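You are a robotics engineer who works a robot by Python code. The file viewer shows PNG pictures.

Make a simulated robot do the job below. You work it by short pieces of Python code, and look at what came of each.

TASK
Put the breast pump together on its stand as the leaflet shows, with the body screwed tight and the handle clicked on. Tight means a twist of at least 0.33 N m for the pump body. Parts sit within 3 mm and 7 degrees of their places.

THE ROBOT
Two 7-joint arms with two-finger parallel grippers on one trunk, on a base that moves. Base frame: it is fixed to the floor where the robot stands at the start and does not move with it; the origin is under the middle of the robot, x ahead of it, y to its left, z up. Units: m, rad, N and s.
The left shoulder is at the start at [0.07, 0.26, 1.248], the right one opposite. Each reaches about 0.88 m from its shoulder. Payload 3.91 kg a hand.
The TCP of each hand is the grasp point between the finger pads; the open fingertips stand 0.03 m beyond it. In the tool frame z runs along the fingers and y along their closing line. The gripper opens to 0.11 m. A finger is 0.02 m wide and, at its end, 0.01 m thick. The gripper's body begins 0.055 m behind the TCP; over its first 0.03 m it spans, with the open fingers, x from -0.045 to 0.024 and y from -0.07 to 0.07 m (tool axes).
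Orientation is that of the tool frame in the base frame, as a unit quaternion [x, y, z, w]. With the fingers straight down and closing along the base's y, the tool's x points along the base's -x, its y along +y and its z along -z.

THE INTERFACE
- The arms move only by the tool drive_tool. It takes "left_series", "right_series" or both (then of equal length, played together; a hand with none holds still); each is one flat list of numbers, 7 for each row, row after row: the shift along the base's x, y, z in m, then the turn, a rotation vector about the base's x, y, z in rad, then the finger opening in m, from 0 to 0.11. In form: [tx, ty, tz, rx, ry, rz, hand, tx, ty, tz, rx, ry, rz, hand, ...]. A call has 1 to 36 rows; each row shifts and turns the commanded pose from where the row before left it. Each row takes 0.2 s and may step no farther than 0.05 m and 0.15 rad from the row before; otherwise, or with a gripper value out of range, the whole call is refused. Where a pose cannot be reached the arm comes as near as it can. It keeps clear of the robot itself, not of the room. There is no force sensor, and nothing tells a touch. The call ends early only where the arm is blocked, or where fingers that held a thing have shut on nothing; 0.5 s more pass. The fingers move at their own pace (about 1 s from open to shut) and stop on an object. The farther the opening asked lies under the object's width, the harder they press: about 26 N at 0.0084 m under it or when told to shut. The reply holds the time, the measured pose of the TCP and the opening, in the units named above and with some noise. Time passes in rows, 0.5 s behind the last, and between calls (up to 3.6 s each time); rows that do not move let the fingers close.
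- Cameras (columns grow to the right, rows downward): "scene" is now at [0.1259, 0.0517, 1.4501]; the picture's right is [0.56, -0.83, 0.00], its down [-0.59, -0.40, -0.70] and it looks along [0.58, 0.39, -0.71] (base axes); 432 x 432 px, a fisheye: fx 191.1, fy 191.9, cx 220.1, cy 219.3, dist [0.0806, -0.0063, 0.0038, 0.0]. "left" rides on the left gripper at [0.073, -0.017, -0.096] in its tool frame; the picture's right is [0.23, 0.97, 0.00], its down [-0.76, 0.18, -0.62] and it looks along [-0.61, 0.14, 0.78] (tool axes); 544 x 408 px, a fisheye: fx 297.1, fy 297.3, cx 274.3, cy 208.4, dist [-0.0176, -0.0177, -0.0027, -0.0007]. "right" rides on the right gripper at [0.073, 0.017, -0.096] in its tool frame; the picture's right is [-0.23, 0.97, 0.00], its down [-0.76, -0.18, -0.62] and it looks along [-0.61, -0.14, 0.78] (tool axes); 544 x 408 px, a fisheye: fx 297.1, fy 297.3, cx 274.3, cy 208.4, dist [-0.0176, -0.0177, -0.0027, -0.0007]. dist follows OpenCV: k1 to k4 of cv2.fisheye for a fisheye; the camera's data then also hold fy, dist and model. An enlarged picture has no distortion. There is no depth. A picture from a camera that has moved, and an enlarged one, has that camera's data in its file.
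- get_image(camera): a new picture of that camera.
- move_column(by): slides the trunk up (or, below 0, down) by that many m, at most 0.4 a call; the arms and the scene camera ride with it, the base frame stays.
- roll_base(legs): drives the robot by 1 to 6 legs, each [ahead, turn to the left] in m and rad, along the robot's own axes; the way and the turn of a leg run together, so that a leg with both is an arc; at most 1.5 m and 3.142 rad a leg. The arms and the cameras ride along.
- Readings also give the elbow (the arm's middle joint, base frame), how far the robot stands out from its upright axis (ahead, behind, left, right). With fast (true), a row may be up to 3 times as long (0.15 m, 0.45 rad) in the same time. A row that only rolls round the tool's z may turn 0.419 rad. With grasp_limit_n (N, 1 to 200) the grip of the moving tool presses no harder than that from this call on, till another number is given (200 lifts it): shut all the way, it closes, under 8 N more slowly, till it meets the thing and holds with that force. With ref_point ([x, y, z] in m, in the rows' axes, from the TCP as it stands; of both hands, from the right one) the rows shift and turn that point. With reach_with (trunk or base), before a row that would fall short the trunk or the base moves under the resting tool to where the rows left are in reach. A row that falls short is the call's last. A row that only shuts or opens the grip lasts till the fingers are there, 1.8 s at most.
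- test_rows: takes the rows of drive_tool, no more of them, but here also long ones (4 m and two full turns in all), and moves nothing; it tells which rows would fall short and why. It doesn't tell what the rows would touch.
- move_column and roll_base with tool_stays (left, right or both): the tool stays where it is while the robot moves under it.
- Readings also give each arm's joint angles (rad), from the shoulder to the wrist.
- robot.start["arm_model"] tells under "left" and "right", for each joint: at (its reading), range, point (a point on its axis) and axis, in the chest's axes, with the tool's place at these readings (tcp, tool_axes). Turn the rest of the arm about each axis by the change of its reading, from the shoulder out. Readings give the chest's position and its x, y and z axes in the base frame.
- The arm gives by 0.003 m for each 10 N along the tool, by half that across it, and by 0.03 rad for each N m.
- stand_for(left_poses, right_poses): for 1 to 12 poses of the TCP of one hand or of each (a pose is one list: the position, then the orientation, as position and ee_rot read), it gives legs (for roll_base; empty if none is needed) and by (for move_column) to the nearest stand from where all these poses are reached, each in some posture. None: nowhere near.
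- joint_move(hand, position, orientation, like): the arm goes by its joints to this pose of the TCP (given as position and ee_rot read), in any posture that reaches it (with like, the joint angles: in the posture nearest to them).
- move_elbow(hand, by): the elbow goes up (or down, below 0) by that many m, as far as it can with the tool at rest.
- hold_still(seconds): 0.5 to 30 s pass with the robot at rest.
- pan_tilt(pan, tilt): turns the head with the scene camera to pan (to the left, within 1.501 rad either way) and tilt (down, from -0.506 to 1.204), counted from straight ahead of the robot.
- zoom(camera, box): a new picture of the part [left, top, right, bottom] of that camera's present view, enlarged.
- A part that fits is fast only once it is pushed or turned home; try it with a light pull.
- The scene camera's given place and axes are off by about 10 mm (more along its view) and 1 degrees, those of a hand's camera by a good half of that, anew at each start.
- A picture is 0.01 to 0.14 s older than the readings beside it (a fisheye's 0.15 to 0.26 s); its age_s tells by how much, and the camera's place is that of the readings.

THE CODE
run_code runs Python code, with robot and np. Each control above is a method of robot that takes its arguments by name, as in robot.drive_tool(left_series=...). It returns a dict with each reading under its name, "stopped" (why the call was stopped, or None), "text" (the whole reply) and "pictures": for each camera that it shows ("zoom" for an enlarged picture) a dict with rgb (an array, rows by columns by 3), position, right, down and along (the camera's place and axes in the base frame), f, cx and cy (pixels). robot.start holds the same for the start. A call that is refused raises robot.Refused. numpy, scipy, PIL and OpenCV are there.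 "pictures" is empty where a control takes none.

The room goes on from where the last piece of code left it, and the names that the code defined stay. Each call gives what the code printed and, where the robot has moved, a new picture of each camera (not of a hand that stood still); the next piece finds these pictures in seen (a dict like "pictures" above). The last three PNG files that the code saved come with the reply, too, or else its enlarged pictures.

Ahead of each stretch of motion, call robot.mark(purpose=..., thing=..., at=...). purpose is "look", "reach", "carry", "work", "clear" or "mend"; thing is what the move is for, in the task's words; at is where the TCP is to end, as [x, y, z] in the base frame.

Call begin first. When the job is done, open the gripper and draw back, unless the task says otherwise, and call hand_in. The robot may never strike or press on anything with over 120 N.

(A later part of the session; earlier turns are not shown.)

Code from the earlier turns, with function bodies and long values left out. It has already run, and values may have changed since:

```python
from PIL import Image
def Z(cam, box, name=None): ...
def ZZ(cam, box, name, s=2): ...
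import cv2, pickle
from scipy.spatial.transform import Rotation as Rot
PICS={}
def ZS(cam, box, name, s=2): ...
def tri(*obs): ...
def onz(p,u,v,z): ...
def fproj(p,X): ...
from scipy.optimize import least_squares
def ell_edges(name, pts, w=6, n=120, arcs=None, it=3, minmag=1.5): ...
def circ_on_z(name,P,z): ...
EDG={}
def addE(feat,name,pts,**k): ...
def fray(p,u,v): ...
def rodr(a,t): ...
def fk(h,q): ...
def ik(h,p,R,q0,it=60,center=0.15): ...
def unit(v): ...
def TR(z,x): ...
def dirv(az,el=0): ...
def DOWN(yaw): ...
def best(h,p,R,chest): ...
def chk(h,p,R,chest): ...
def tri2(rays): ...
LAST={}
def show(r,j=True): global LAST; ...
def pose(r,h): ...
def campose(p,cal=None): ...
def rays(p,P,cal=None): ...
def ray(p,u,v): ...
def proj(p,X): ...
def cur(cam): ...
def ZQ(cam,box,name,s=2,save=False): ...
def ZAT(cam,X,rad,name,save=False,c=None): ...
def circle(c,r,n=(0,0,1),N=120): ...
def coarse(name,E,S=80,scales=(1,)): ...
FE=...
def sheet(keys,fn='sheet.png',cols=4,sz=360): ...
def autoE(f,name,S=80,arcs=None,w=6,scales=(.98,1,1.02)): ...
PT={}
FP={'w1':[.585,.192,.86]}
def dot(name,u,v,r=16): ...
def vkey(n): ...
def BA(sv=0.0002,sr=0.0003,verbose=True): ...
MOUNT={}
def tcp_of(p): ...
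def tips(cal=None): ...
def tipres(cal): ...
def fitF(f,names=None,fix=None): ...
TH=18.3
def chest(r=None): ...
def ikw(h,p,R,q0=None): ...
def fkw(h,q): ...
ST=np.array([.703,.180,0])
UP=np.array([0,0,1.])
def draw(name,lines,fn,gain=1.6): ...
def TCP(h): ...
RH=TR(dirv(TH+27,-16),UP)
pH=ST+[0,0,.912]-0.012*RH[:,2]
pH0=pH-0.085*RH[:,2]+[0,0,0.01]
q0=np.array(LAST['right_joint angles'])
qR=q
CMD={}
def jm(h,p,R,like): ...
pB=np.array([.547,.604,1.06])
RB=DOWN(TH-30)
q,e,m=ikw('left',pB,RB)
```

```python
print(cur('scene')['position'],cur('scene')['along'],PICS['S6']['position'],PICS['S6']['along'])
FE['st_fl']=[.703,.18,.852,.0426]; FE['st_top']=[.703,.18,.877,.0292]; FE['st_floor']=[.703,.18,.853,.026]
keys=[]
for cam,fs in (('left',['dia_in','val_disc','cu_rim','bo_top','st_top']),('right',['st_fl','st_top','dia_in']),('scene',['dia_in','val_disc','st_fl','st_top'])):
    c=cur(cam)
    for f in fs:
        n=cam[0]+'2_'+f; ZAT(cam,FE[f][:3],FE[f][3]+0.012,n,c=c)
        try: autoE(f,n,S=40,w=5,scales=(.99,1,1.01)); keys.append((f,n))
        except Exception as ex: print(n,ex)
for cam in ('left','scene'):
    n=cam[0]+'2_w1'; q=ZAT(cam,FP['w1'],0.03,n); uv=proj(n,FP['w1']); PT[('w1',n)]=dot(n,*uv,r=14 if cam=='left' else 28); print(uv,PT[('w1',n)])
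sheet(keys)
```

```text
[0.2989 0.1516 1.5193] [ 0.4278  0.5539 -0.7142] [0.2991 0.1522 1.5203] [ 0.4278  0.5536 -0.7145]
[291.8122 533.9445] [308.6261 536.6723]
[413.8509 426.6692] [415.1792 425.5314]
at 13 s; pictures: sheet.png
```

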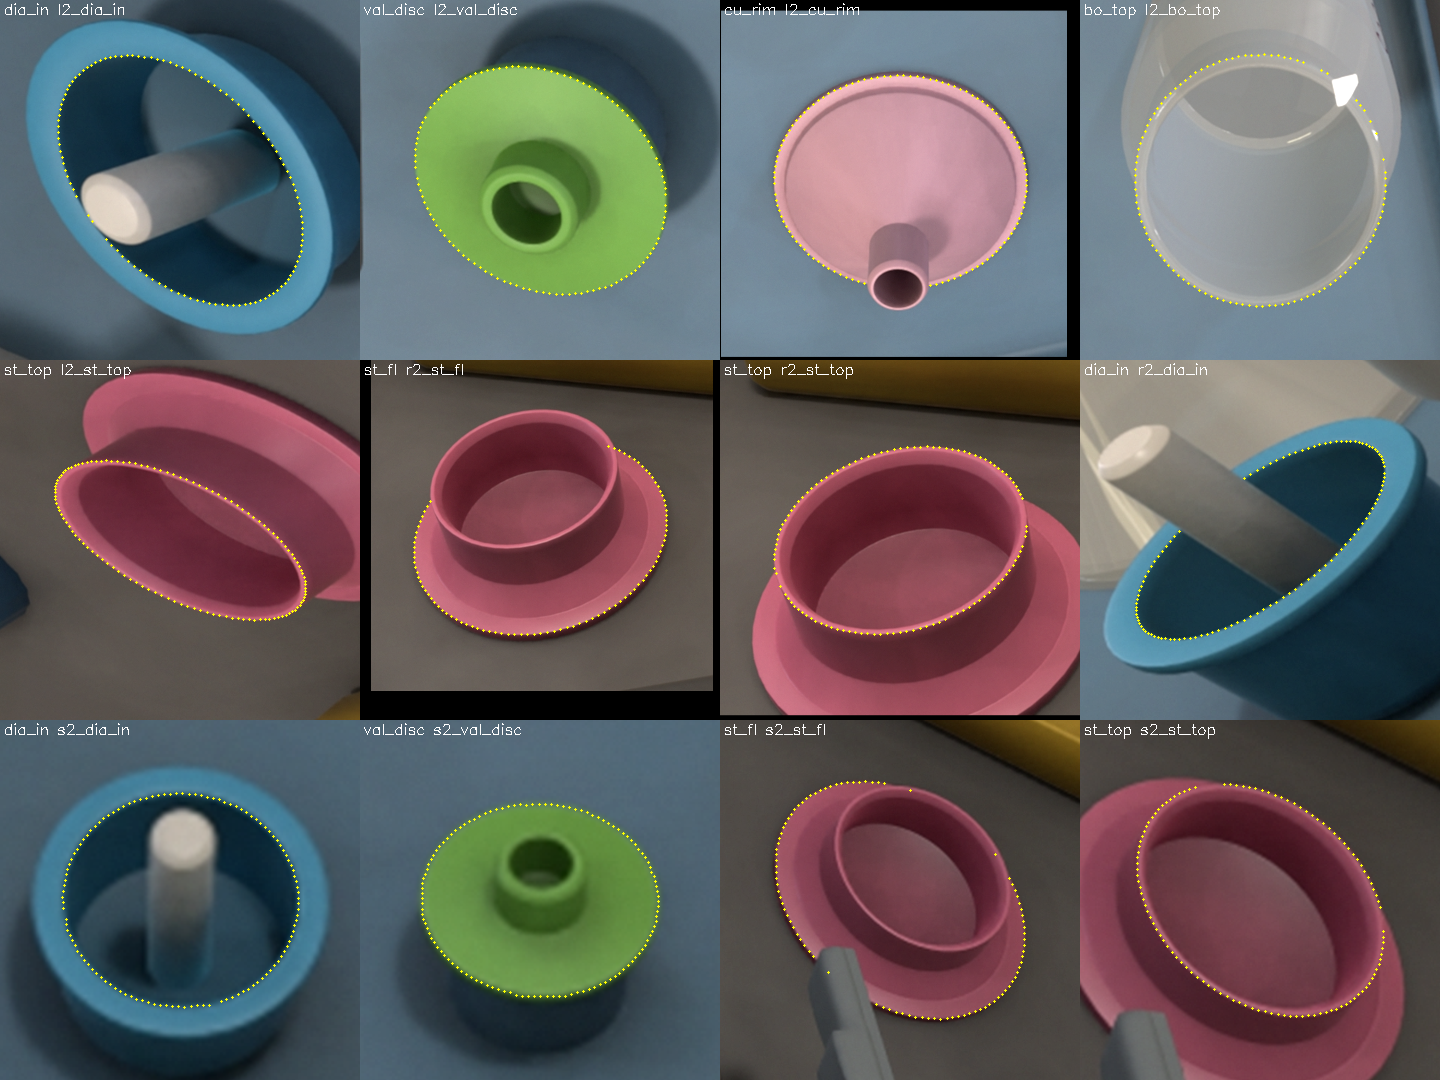

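```python
USE=['dia_in','val_disc','cu_rim','st_fl','st_top','bo_top']; SKIP={('bo_top','r1_bot'),('bo_top','s1_bot')}
BA(); print(tips())
for n in ('s1_dia_in','s2_dia_in'): print(circ_on_z(n,EDG[('dia_in',n)],FE['dia_in'][2]))
for z in (.85,.853,.856): print(z,circ_on_z('L2',EDG[('bo_bot','L2')],z))
ZAT('right',[.585,.352,.90],0.055,'r2_body',save=True);ZAT('right',[.72,.42,.858],0.065,'r2_han',save=True);ZAT('left',[.585,.352,.91],0.055,'l2_body',save=True);ZAT('scene',[.585,.352,.90],0.06,'s2_body');ZAT('scene',[.72,.42,.858],0.065,'s2_han');ZAT('left',[.53,.505,.88],0.05,'l2_sh');ZAT('left',[.547,.604,.9],0.05,'l2_bot');ZAT('right',[.66,.58,.87],0.06,'r2_cu');
```

```text
left [ 1.1  2.6 -1.  -4.5  2.4  0.3] +- [0.3 0.3 0.9 1.1 1.  0.8]
right [ 3.3  6.2  2.4 -1.7  1.7  3.9] +- [0.3 0.4 0.9 1.1 0.8 0.7]
scene [-1.1  1.   7.6 -5.2 11.1 13. ] +- [1.7 1.5 1.  1.9 2.  1.3]
bo_top [0.5455 0.6039 0.9537 0.0207] [0.5 0.3 0.8 0. ]
cu_rim [0.6737 0.6027 0.8565 0.0367] [0.5 0.4 0.9 0.1]
dia_in [0.531  0.4205 0.8746 0.017 ] [0.5 0.3 0.7 0. ]
st_fl [0.7028 0.1802 0.8529 0.0426] [0.6 0.4 0.7 0.1]
st_top [0.7029 0.1802 0.8777 0.0292] [0.5 0.4 0.7 0.1]
val_disc [0.6146 0.5131 0.8771 0.0204] [0.5 0.4 0.8 0. ]
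w1 [0.5887 0.1915 0.861 ] [0.6 0.3 0.8]
cost 47.138617856646945
{'dia_in:L1': 0.09, 'val_disc:L1': 0.12, 'cu_rim:L2': 0.21, 'bo_top:L2': 0.09, 'dia_in:l1_dia_in': 0.46, 'cu_rim:l1_cu_rim': 0.66, 'dia_in:r1_dia_in': 0.25, 'dia_in:s1_dia_in': 0.17, 'val_disc:s1_val_disc': 0.3, 'cu_rim:s1_cu_rim': 0.36, 'val_disc:L6': 0.48, 'dia_in:R1': 0.32, 'val_disc:R1': 0.23, 'dia_in:S2': 0.15, 'val_disc:S2': 0.18, 'cu_rim:S1': 0.25, 'bo_top:l1_bot': 0.31, 'st_top:R3': 0.28, 'st_fl:R3': 0.2, 'dia_in:l2_dia_in': 0.71, 'val_disc:l2_val_disc': 0.73, 'cu_rim:l2_cu_rim': 0.82, 'bo_top:l2_bo_top': 0.64, 'st_top:l2_st_top': 0.86, 'st_fl:r2_st_fl': 0.18, 'st_top:r2_st_top': 0.17, 'dia_in:r2_dia_in': 0.24, 'dia_in:s2_dia_in': 0.17, 'val_disc:s2_val_disc': 0.19, 'st_fl:s2_st_fl': 0.17, 'st_top:s2_st_top': 0.15, 'w1:l1_w1': 0.89, 'w1:r1_w1': 0.19, 'w1:s1_w1': 0.47, 'w1:S4': 0.4, 'w1:L4': 0.24, 'w1:R2': 0.3, 'w1:l2_w1': 0.93, 'w1:s2_w1': 0.29}
[[ 0.0099 -0.0554  0.03  ]
 [-0.0093 -0.0554  0.03  ]
 [ 0.0098  0.0551  0.03  ]
 [-0.01    0.0553  0.03  ]
 [ 0.0097 -0.0549  0.03  ]
 [-0.0096 -0.055   0.03  ]
 [ 0.0096  0.0558  0.03  ]
 [-0.0096  0.0558  0.03  ]]
(array([0.5308, 0.4205]), np.float64(0.016944237882803293), np.float64(5.102374101118479e-05))
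(array([0.5311, 0.4207]), np.float64(0.01698994675805088), np.float64(4.9318156640132144e-05))
0.85 (array([0.5502, 0.6066]), np.float64(0.026348595885685347), np.float64(2.753189629369353e-05))
0.853 (array([0.5483, 0.6055]), np.float64(0.026126805783696416), np.float64(2.730014572476479e-05))
0.856 (array([0.5465, 0.6044]), np.float64(0.025905015681710622), np.float64(2.70683951558378e-05))
at 13 s; pictures: r2_body.png, r2_han.png, l2_body.png
```

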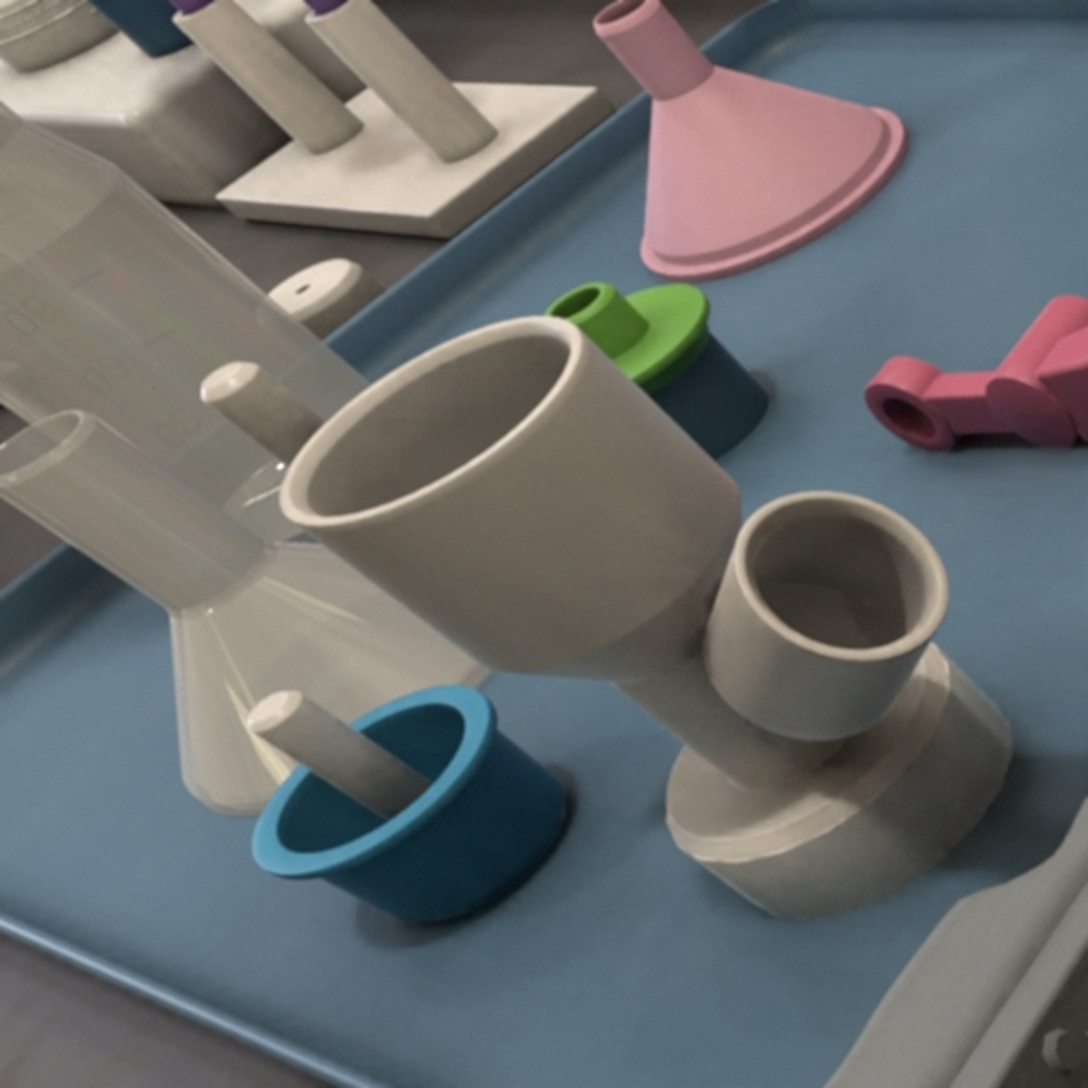

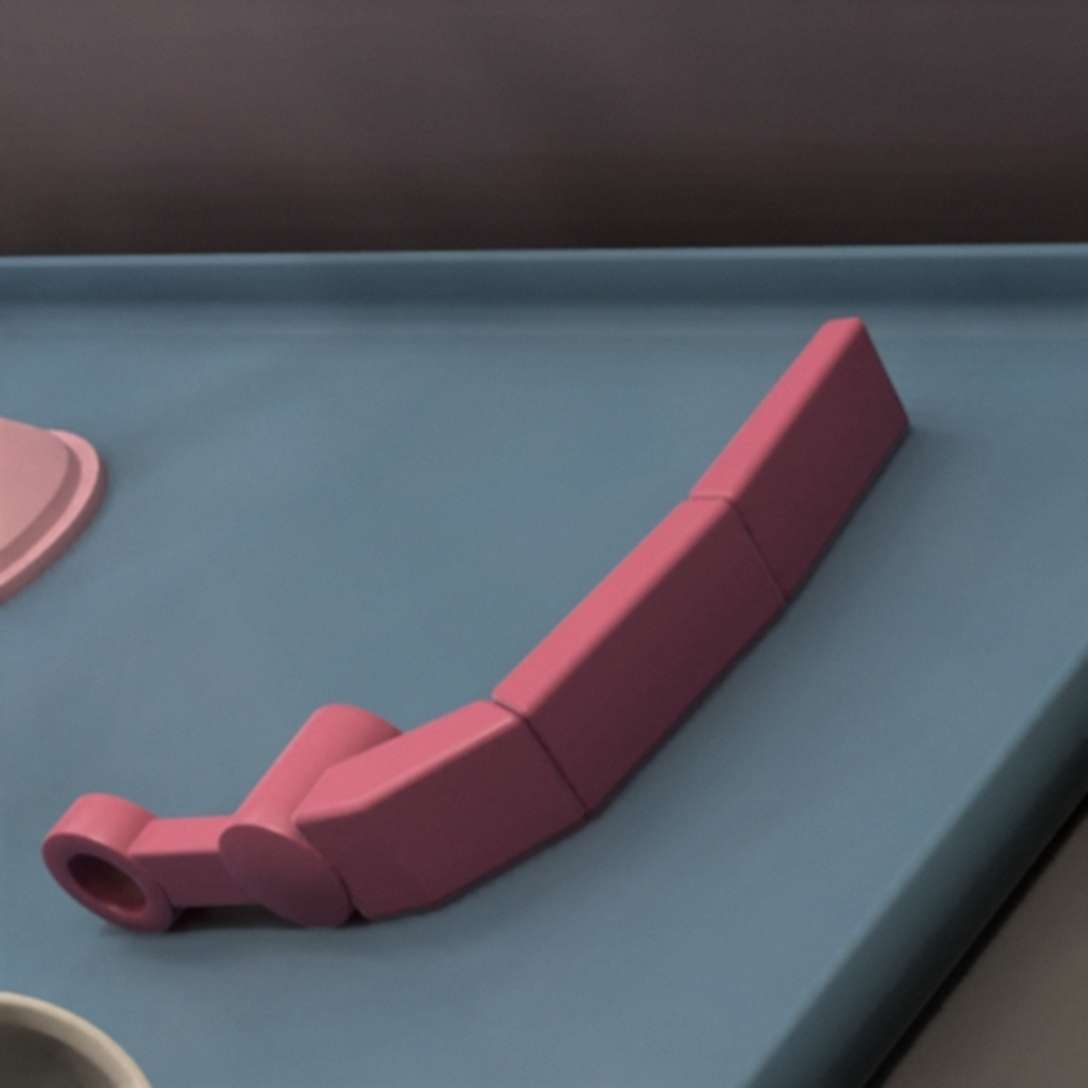

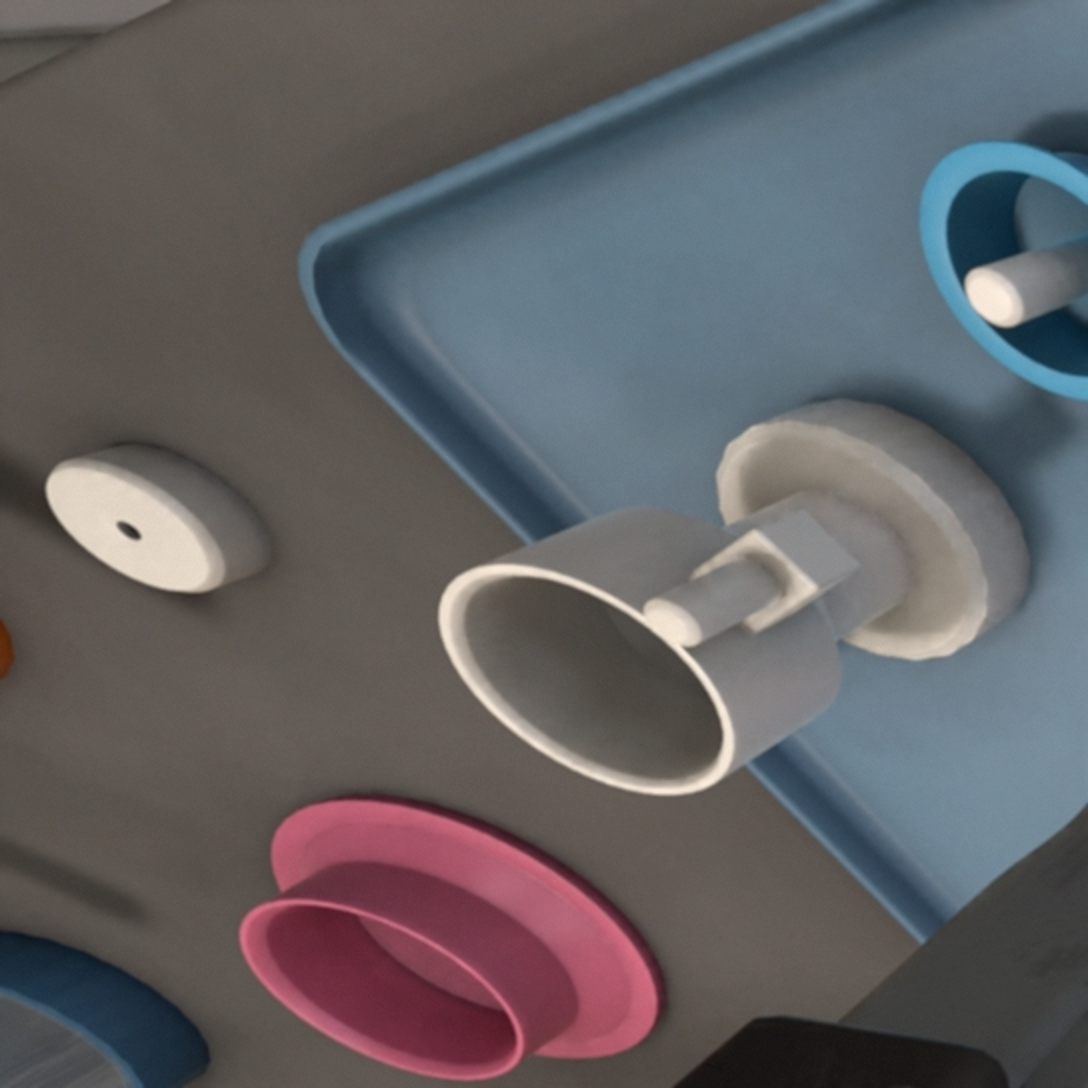

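```python
from scipy.spatial.transform import Slerp
from scipy.ndimage import gaussian_filter1d
def mkpath(h,wps,v=0.045,w=0.13,blend=0.6):
    """wps: (p,R,opening[,v]); None keeps. Returns dense time-parametrised path (time in rows)."""
    P=[CMD[h][0]];R=[CMD[h][1]];O=[CMD[h][2]];T=[0.]
    for wp in wps:
        p=P[-1] if wp[0] is None else np.array(wp[0],float); r=R[-1] if wp[1] is None else wp[1]; o=O[-1] if wp[2] is None else wp[2]
        vv=wp[3] if len(wp)>3 else v
        T.append(T[-1]+max(np.linalg.norm(p-P[-1])/vv,Rot.from_matrix(r@R[-1].T).magnitude()/w,0.3)); P.append(p);R.append(r);O.append(o)
    return np.array(T),np.array(P),Rot.from_matrix(np.array(R)),np.array(O)
def sample(path,n,blend=0.6):
    T,P,R,O=path; pad=blend*1.2; dt=0.02
    t=np.arange(-4*blend-dt,T[-1]+4*blend+2*dt,dt); tc=np.clip(t,0,T[-1])
    Pd=np.stack([np.interp(tc,T,P[:,i]) for i in range(3)],1); Q=Slerp(T,R)(tc).as_quat()
    for i in range(1,len(Q)):
        if Q[i]@Q[i-1]<0: Q[i]=-Q[i]
    if blend>0: Pd=gaussian_filter1d(Pd,blend/dt,axis=0,mode='nearest'); Q=gaussian_filter1d(Q,blend/dt,axis=0,mode='nearest')
    ts=np.linspace(-pad,T[-1]+pad,n+1)[1:]
    Ps=np.stack([np.interp(ts,t,Pd[:,i]) for i in range(3)],1); Rs=Rot.from_quat(np.stack([np.interp(ts,t,Q[:,i]) for i in range(4)],1)).as_matrix()
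    Ps[-1]=P[-1]; Rs[-1]=R[-1].as_matrix(); Os=O[np.clip(np.searchsorted(T,ts),1,len(T)-1)]
    return Ps,Rs,Os
def torows(h,Ps,Rs,Os,start=None):
    p,R=(start or CMD[h])[:2]; out=[]
    for P,RR,o in zip(Ps,Rs,Os):
        out+=list(P-p)+list(Rot.from_matrix(RR@R.T).as_rotvec())+[o]; p,R=P,RR
    return [float(x) for x in out]
def go(left=None,right=None,v=0.045,w=0.13,blend=0.6,test=False,quiet=False,**kw):
    paths={h:mkpath(h,x,v,w) for h,x in (('left',left),('right',right)) if x}
    n=int(np.ceil(max(p[0][-1] for p in paths.values())+2.4*blend-1e-6)); S={h:sample(p,n,blend) for h,p in paths.items()}
    if test:
        k=max(1,int(np.ceil(n/36))); idx=list(range(n-1,-1,-k))[::-1]
        print(n,'rows:',robot.test_rows(**{h+'_series':torows(h,*[a[idx] for a in s]) for h,s in S.items()})['text']); return
    for i in range(0,n,36):
        r=robot.drive_tool(**{h+'_series':torows(h,*[a[i:i+36] for a in s]) for h,s in S.items()},**kw)
        j=min(i+36,n)-1
        for h,s in S.items(): CMD[h]=[s[0][j].copy(),s[1][j].copy(),float(s[2][j])]
        if r['stopped']: print(r['text']); break
    rep(r,list(S),quiet)
    if r['stopped']: raise RuntimeError(r['stopped'])
    return r
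def rep(r,hs=('left','right'),quiet=False):
    global LAST; LAST=r
    for h in hs:
        P,R=TCP(h); P2,R2=pose(r,h)
        print('t%.1f'%r['time_s'],h,'cmd',CMD[h][0],'err mm cam',((P-CMD[h][0])*1000).round(1),'rd',((P2-CMD[h][0])*1000).round(1),'rot mrad',(Rot.from_matrix(R@CMD[h][1].T).as_rotvec()*1000).round(1),(Rot.from_matrix(R2@CMD[h][1].T).as_rotvec()*1000).round(1),'open',r[h+'_opening'])
        if not quiet: print('     q',r[h+'_joint angles'],'elb',r[h+'_elbow'],'chest z',r['chest position'][2])
def grip(h,o,**kw):
    r=robot.drive_tool(**{h+'_series':[0,0,0,0,0,0,float(o)]},**kw); CMD[h][2]=o
    if r['stopped']: print(r['text'])
    rep(r,[h],True); return r
c,_,_=circ_on_z('l2_bo_top',EDG[('bo_top','l2_bo_top')],FE['bo_top'][2]); print(c)
pg=np.array([.5455,.604,.930])
robot.mark(purpose='reach',thing='bottle',at=pg.tolist())
r=go(left=[(pg,None,0.072)],v=0.035)
print(r['text'])
ZAT('left',[.5455,.604,.94],0.045,'l3_bot',save=True);
```

```text
[0.5459 0.6047]
t14.9 left cmd [0.5455 0.604  0.93  ] err mm cam [ 1.   0.3 -0. ] rd [-0.3 -0.1  1.5] rot mrad [-4.8  0.1  2.3] [-4.2 -1.6  1.9] open 0.0718
     q [1.616, 0.857, -2.115, 1.66, -1.056, -0.01, 1.843] elb [0.3536, 0.6707, 1.3119] chest z 1.3174
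time_s: 14.9
left_position: [0.5452, 0.6039, 0.9315]
left_ee_rot: [0.101, 0.995, -0.002, 0.001]
left_opening: 0.0718
left_joint angles: [1.616, 0.857, -2.115, 1.66, -1.056, -0.01, 1.843]
left_elbow: [0.3536, 0.6707, 1.3119]
right_position: [0.6379, 0.1136, 0.9484]
right_ee_rot: [0.736, 0.307, 0.558, -0.231]
right_opening: 0.1101
right_joint angles: [0.323, 0.592, -1.461, 2.136, 0.901, -0.593, -2.906]
right_elbow: [0.5058, -0.3015, 1.004]
left joints allow a turn about the tool's z of: [4.887, -1.222]
trunk travel left (down, up): [-0.828, 0.112]
robot x, y, heading: [0.1944, 0.0668, 0.319]
stands out: [0.558, 0.284, 0.61, 0.512]
chest position: [0.1959, 0.0629, 1.3174]
chest axes: [[0.9502, 0.3117, -0.0001], [-0.3117, 0.9502, 0.0001], [0.0001, 0.0, 1.0]]
head pan, tilt: [0.597, 0.796]
at 15 s; pictures: scene, left, l3_bot.png
```

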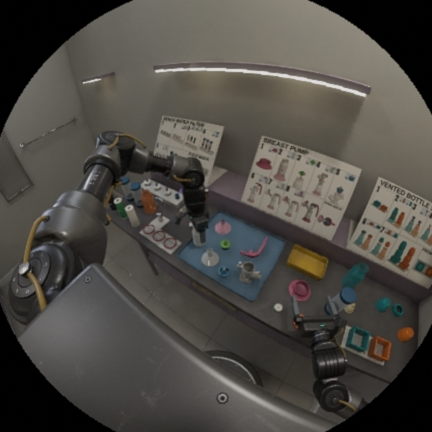

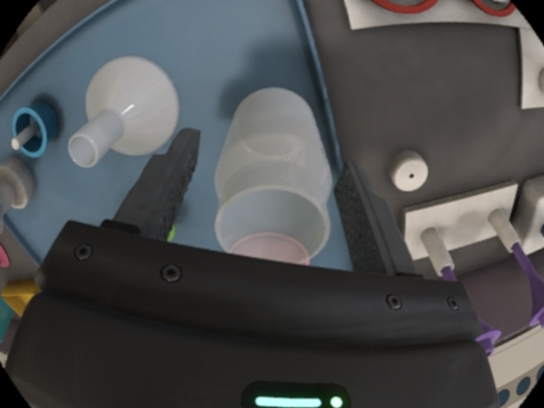

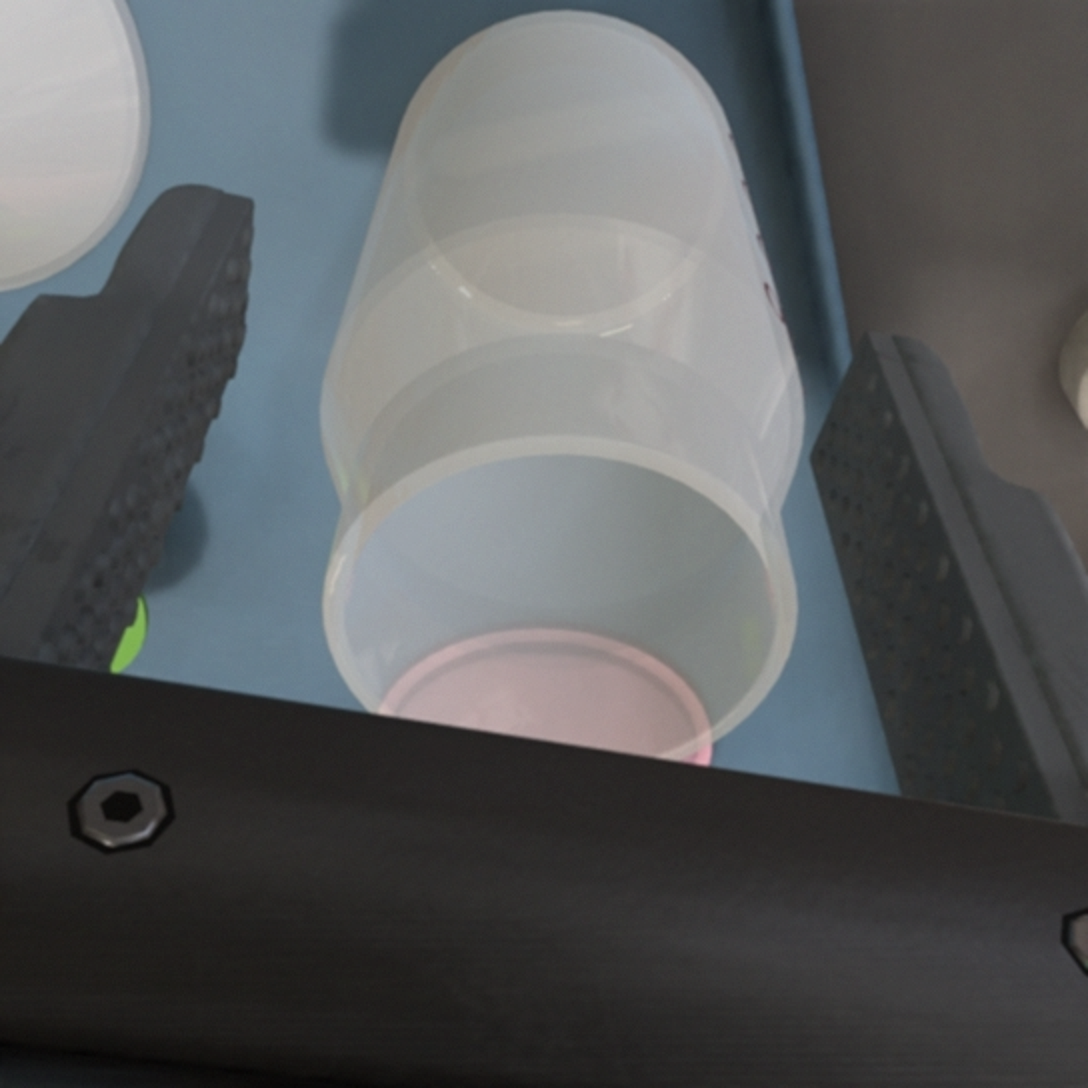

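```python
autoE('bo_top','l3_bot',S=20,w=5,scales=(.99,1,1.01)); c,rr,_=circ_on_z('l3_bot',EDG[('bo_top','l3_bot')],FE['bo_top'][2]); print(c,rr,tcp_of('l3_bot')[0])
ZAT('left',FE['dia_in'][:3],.03,'l3_dia'); autoE('dia_in','l3_dia',S=30,w=5,scales=(1,))
r=grip('left',0.0)
assert 0.045<r['left_opening']<0.054
R1=DOWN(TH-60); p1=np.array([.7029,.1802,.965])
robot.mark(purpose='carry',thing='bottle',at=[.7029,.1802,.928])
r=go(left=[(pg+[0,0,.085],None,None,.035),([.575,.53,1.045],DOWN(TH-36),None),([.685,.23,1.04],DOWN(TH-57),None),(p1+[0,0,.035],R1,None),(p1,R1,None,.02)])
ZAT('right',[.703,.18,.89],0.055,'r4',save=True);ZAT('left',[.703,.18,.89],0.055,'l4',save=True);ZAT('scene',[.703,.18,.90],0.06,'s4',save=True);
```

```text
[0.5439 0.6051] 0.020044800987154048 [0.5465 0.6043 0.93  ]
t16.0 left cmd [0.5455 0.604  0.93  ] err mm cam [-0.2  0.2  0.2] rd [0.  0.3 1.8] rot mrad [-3.2 -0.8  3.1] [-6.2 -1.4  1.9] open 0.0508
t19.9 left cmd [0.7029 0.1802 0.965 ] err mm cam [ 3.1 -2.4  0.4] rd [ 2.1 -0.5  0.8] rot mrad [-1.8 -2.2 -2.4] [-0.7 -1.9 -2.4] open 0.0508
     q [1.607, -0.202, -2.014, 1.225, -1.15, 0.182, 1.984] elb [0.5569, 0.3465, 1.3222] chest z 1.3184
at 20 s; pictures: scene, left, r4.png, l4.png, s4.png
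```

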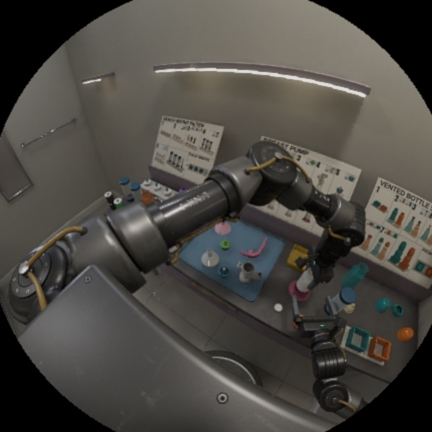

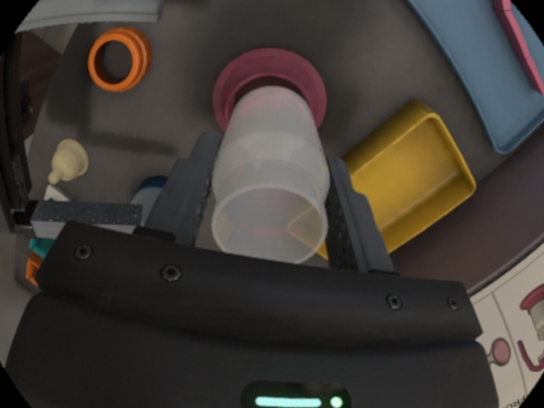

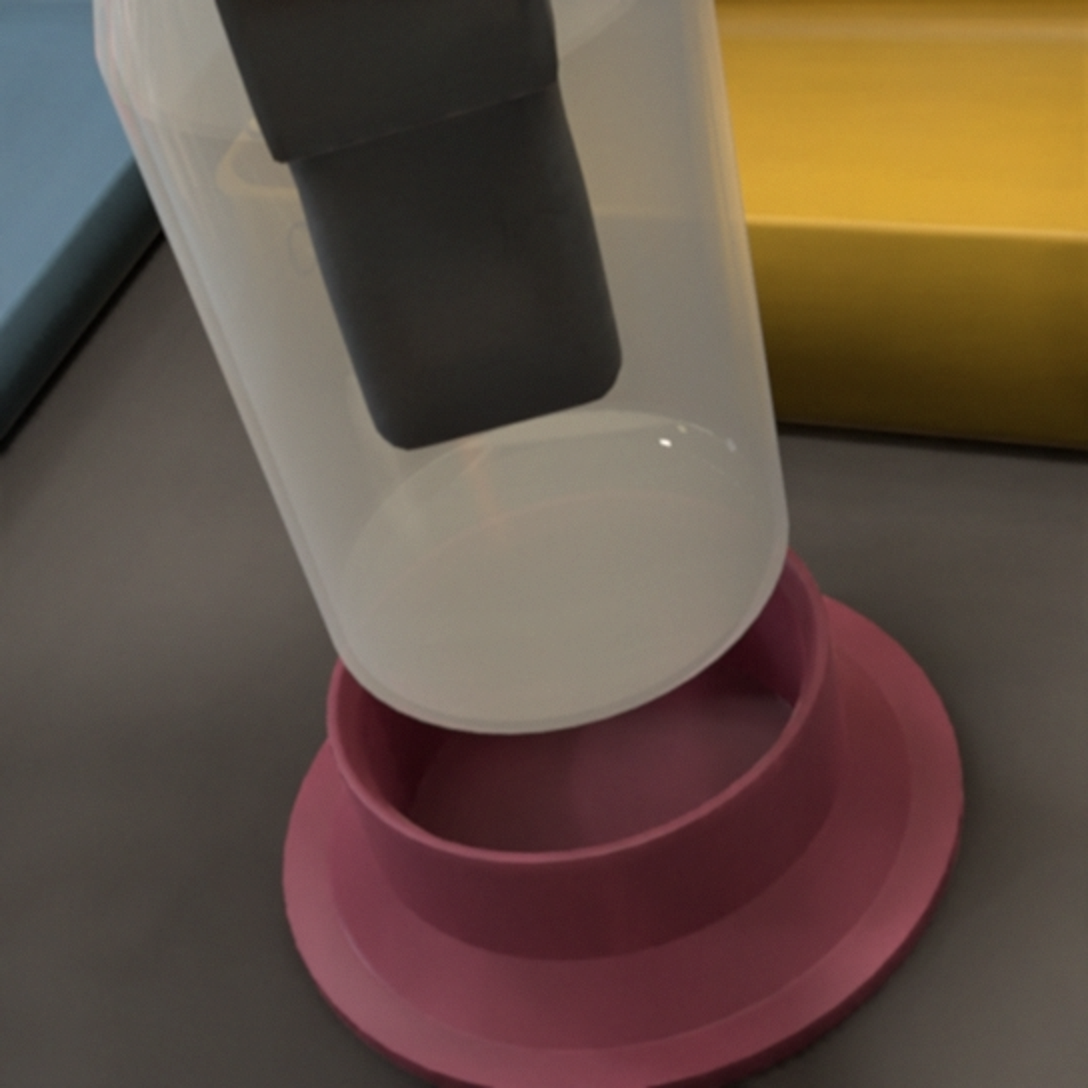

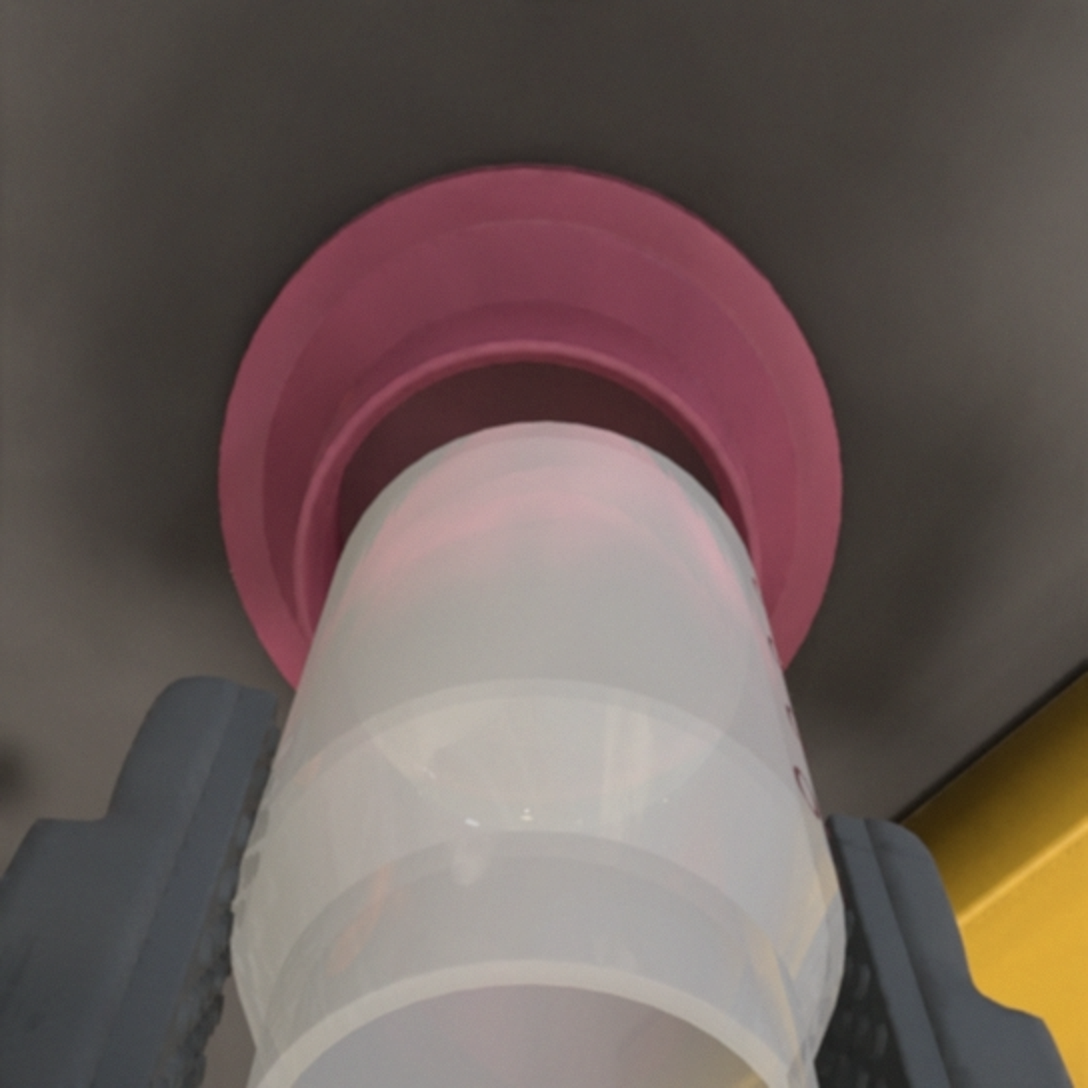

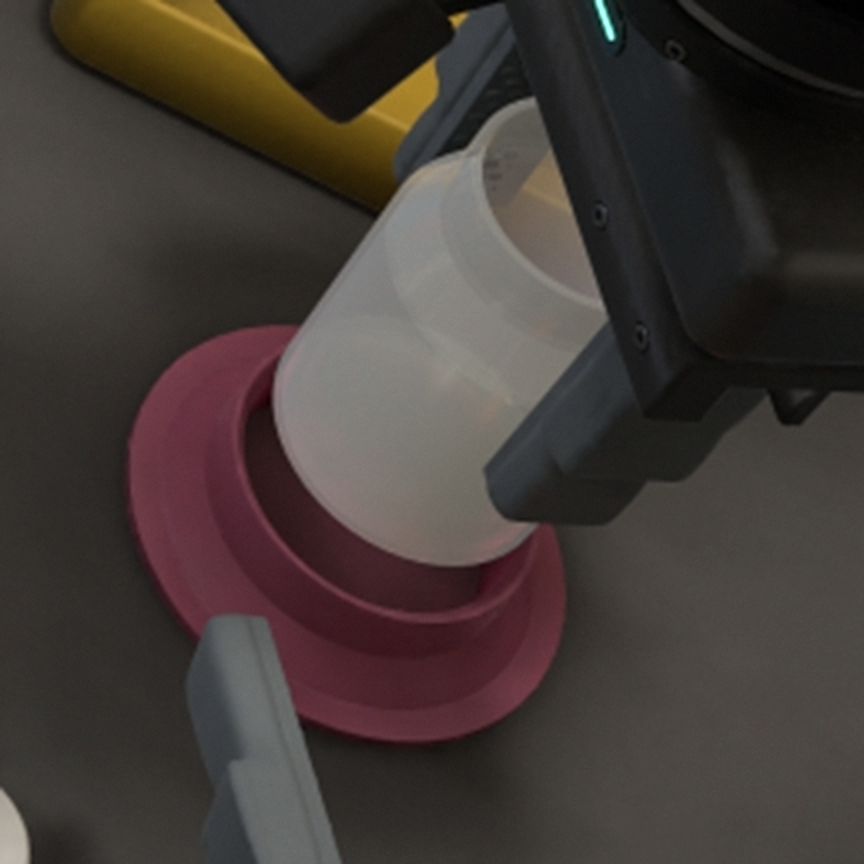

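```python
keys=[]
addE('bo_bot','r4',[(340,655),(400,712),(520,734),(650,700),(750,625),(789,535)],arcs=[(205,5)],w=5)
addE('bo_bot','l4',[(345,545),(410,468),(545,421),(660,450),(740,535),(540,820)],arcs=[(25,155)],w=5)
addE('bo_bot','s4',[(274,400),(300,470),(370,540),(450,567),(520,540),(300,330)],arcs=[(150,310)],w=5)
for n in ('r4','l4','s4'):
    autoE('st_fl',n,S=30,w=4,scales=(1,)); keys+=[('bo_bot',n),('st_fl',n)]
sheet(keys,cols=3)
def cres(name,P,c,r,n=(0,0,1),shift=0):
    """distance (m, across the sight line) of edge rays from a 3D circle"""
    o,d=rays(name,P); o=o+shift; n=unit(n); t=((c-o)@n)/(d@n); rv=o+d*t[:,None]-c; rr=np.linalg.norm(rv,axis=1); nn=rv/rr[:,None]
    m=np.cross(d,np.cross(n,nn)); m/=np.linalg.norm(m,axis=1)[:,None]; return (rr-r)*np.abs((m*nn).sum(1))
def anchor(name,fs,sig=0.0015,verbose=True):
    """shift the camera place so that known circles fit"""
    f=lambda s:np.concatenate([cres(name,EDG[(k,name)][::3],np.array(FE[k][:3]),FE[k][3],shift=s)/0.0002 for k in fs]+[s/sig])
    s=least_squares(f,np.zeros(3),x_scale=.001); PICS[name]['position']=PICS[name]['position']+s.x
    for k in fs: SKIP.add((k,name))
    if verbose: print(name,'camera shift mm',(s.x*1000).round(2),'rms %.2f'%(np.sqrt((s.fun**2).mean())*.2))
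    return s.x
for n in ('r4','l4','s4'): anchor(n,['st_fl'])
FE['bo_bot']=[.703,.18,.89,.026]; fitF('bo_bot',['r4','l4','s4']); print(FE['st_top'])
```

```text
r4 camera shift mm [-1.05  0.92 -0.8 ] rms 0.06
l4 camera shift mm [-0.65  3.19  1.04] rms 0.11
s4 camera shift mm [ 1.06  0.53 -1.89] rms 0.09
bo_bot ['r4', 'l4', 's4'] [0.705  0.1812 0.8913 0.0258] rms mm 0.11
[0.7029 0.1802 0.8777 0.0292]
at 20 s; pictures: sheet.png
```

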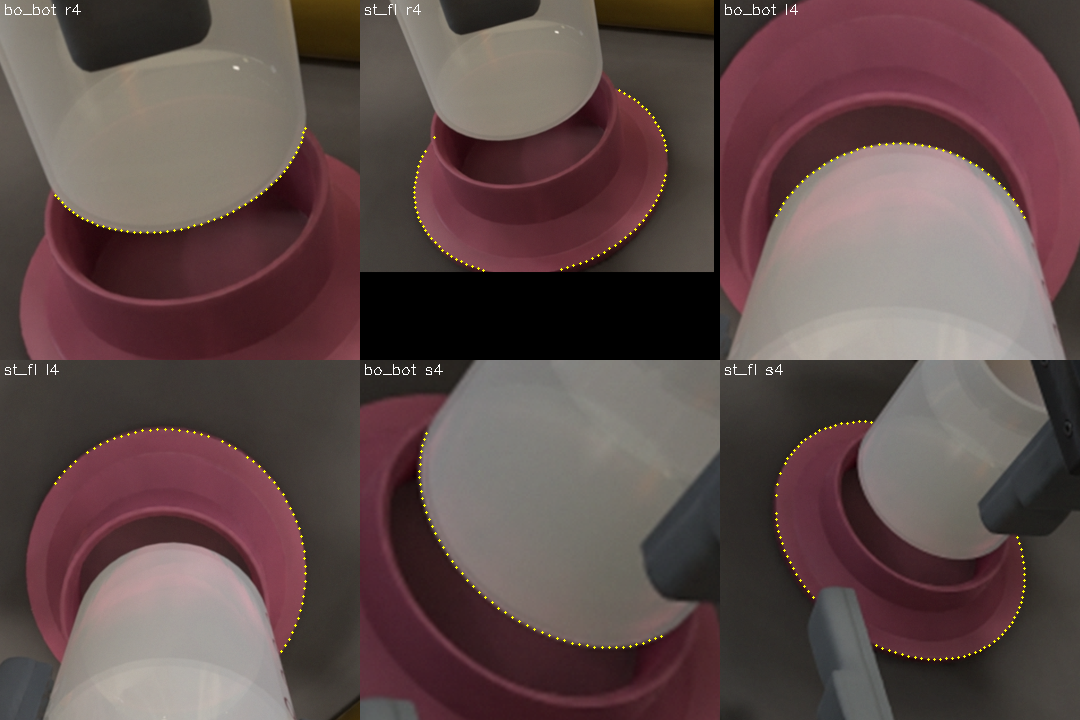

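```python
def rel(h,d): return CMD[h][0]+np.array(d,float)
r=go(left=[(rel('left',[-.0021,-.001,-.008]),None,None,.01),(rel('left',[-.0021,-.001,-.036]),None,None,.008)])
robot.mark(purpose='work',thing='bottle',at=rel('left',[0,0,-.002]).tolist())
r=go(left=[(rel('left',[0,0,-.006]),None,None,.003)])
ZAT('right',[.703,.18,.89],0.06,'r5',save=True);ZAT('left',[.703,.18,.87],0.055,'l5',save=True);
```

```text
t21.3 left cmd [0.7008 0.1792 0.929 ] err mm cam [-0.3 -0.9  1.5] rd [-0.7  0.2  2.5] rot mrad [-3.9  0.6 -1.2] [-4.4 -0.4  2.1] open 0.0508
     q [1.538, -0.215, -2.046, 1.176, -1.117, 0.147, 1.958] elb [0.5597, 0.3446, 1.2931] chest z 1.3186
t22.5 left cmd [0.7008 0.1792 0.923 ] err mm cam [ 1.3 -0.7  7.7] rd [-0.7 -0.1  8.1] rot mrad [-4.3 -4.9  1.2] [-2.8 -7.5  0.2] open 0.0508
     q [1.536, -0.216, -2.046, 1.173, -1.117, 0.14, 1.958] elb [0.5596, 0.347, 1.2931] chest z 1.319
at 23 s; pictures: scene, left, r5.png, l5.png
```

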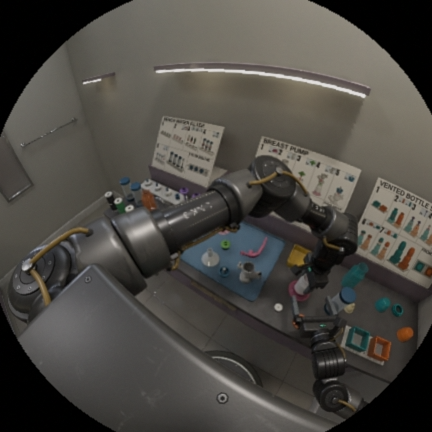

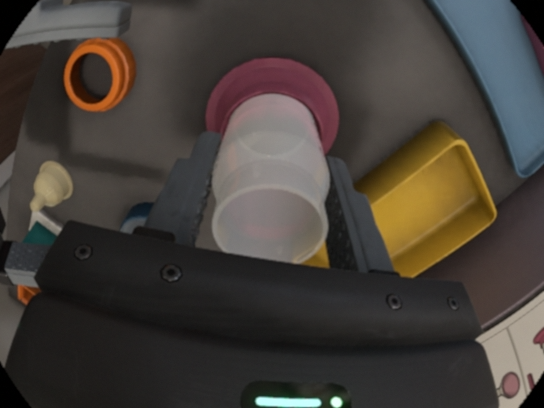

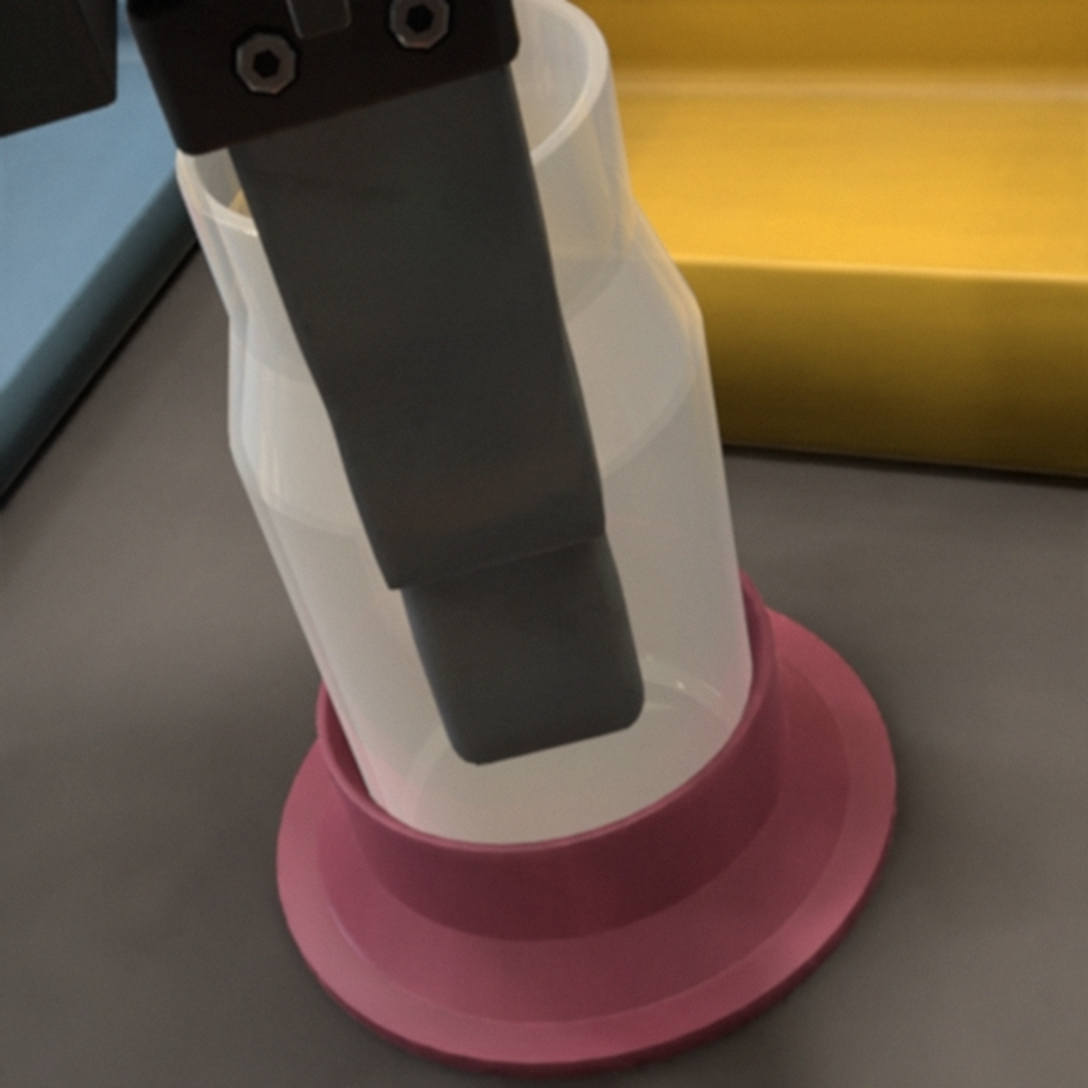

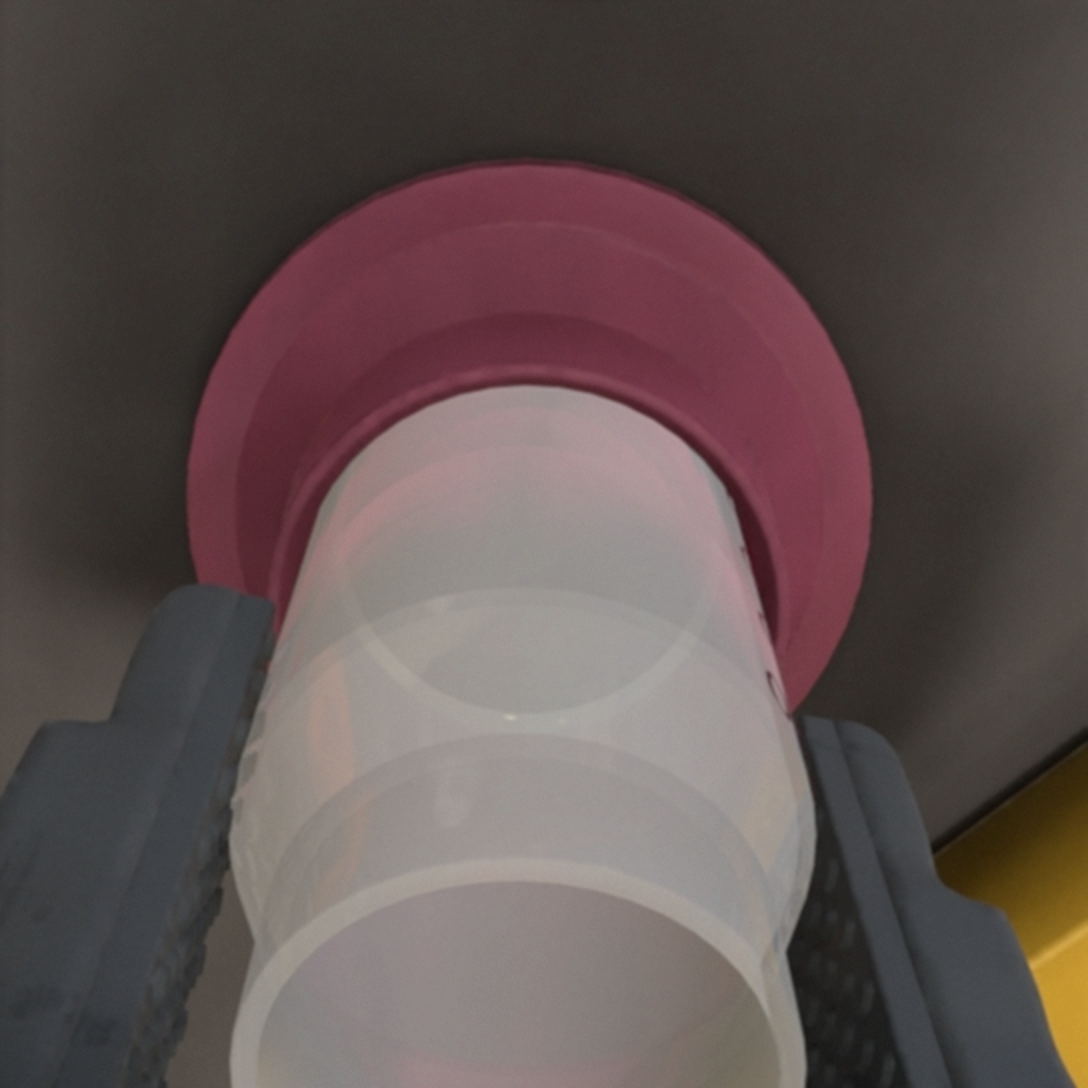

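```python
keys=[]
for n in ('r5','l5'):
    autoE('st_fl',n,S=30,w=4,scales=(1,)); keys+=[('st_fl',n)]; anchor(n,['st_fl'],sig=.003)
print(tcp_of('l4')[0],tcp_of('l5')[0])
autoE('st_floor','r2_st_top',S=0,w=10,arcs=[(40,170)]); keys.append(('st_floor','r2_st_top'))
for n in ('r2_st_top','R3'):
    c0,r0,_=circ_on_z(n,EDG[('st_top',n)],FE['st_top'][2])
    for z in (.852,.854,.856): c,rr,_=circ_on_z(n,EDG[('st_floor',n)],z); print(n,z,(c-c0)*1000,rr)
sheet(keys,cols=3)
draw('r5',[circle([.7029,.1802,.952],.0206),circle([.7029,.1802,.8565],.0258),circle(FE['st_top'][:3],.0292),circle([.7029,.1802,.850],.0426)],'a.png',1.3)
Image.fromarray(np.clip(PICS['r2_st_top']['rgb']*1.5,0,255).astype(np.uint8)).save('b.png')
```

```text
r5 camera shift mm [ 1.94 -0.91 -0.75] rms 0.04
l5 camera shift mm [ 1.07  1.21 -0.08] rms 0.05
[0.7054 0.181  0.9665] [0.7032 0.1797 0.9306]
r2_st_top 0.852 [0.6132 0.8516] 0.026265356566913096
r2_st_top 0.854 [-0.5336 -0.5849] 0.02598304535890099
r2_st_top 0.856 [-1.6805 -2.0213] 0.025700734150864577
R3 0.852 [ 0.9416 -0.0438] 0.026092611784356266
R3 0.854 [-0.4213  0.0671] 0.025971452875850183
R3 0.856 [-1.7841  0.178 ] 0.025850293967344076
at 23 s; pictures: sheet.png, a.png, b.png
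```

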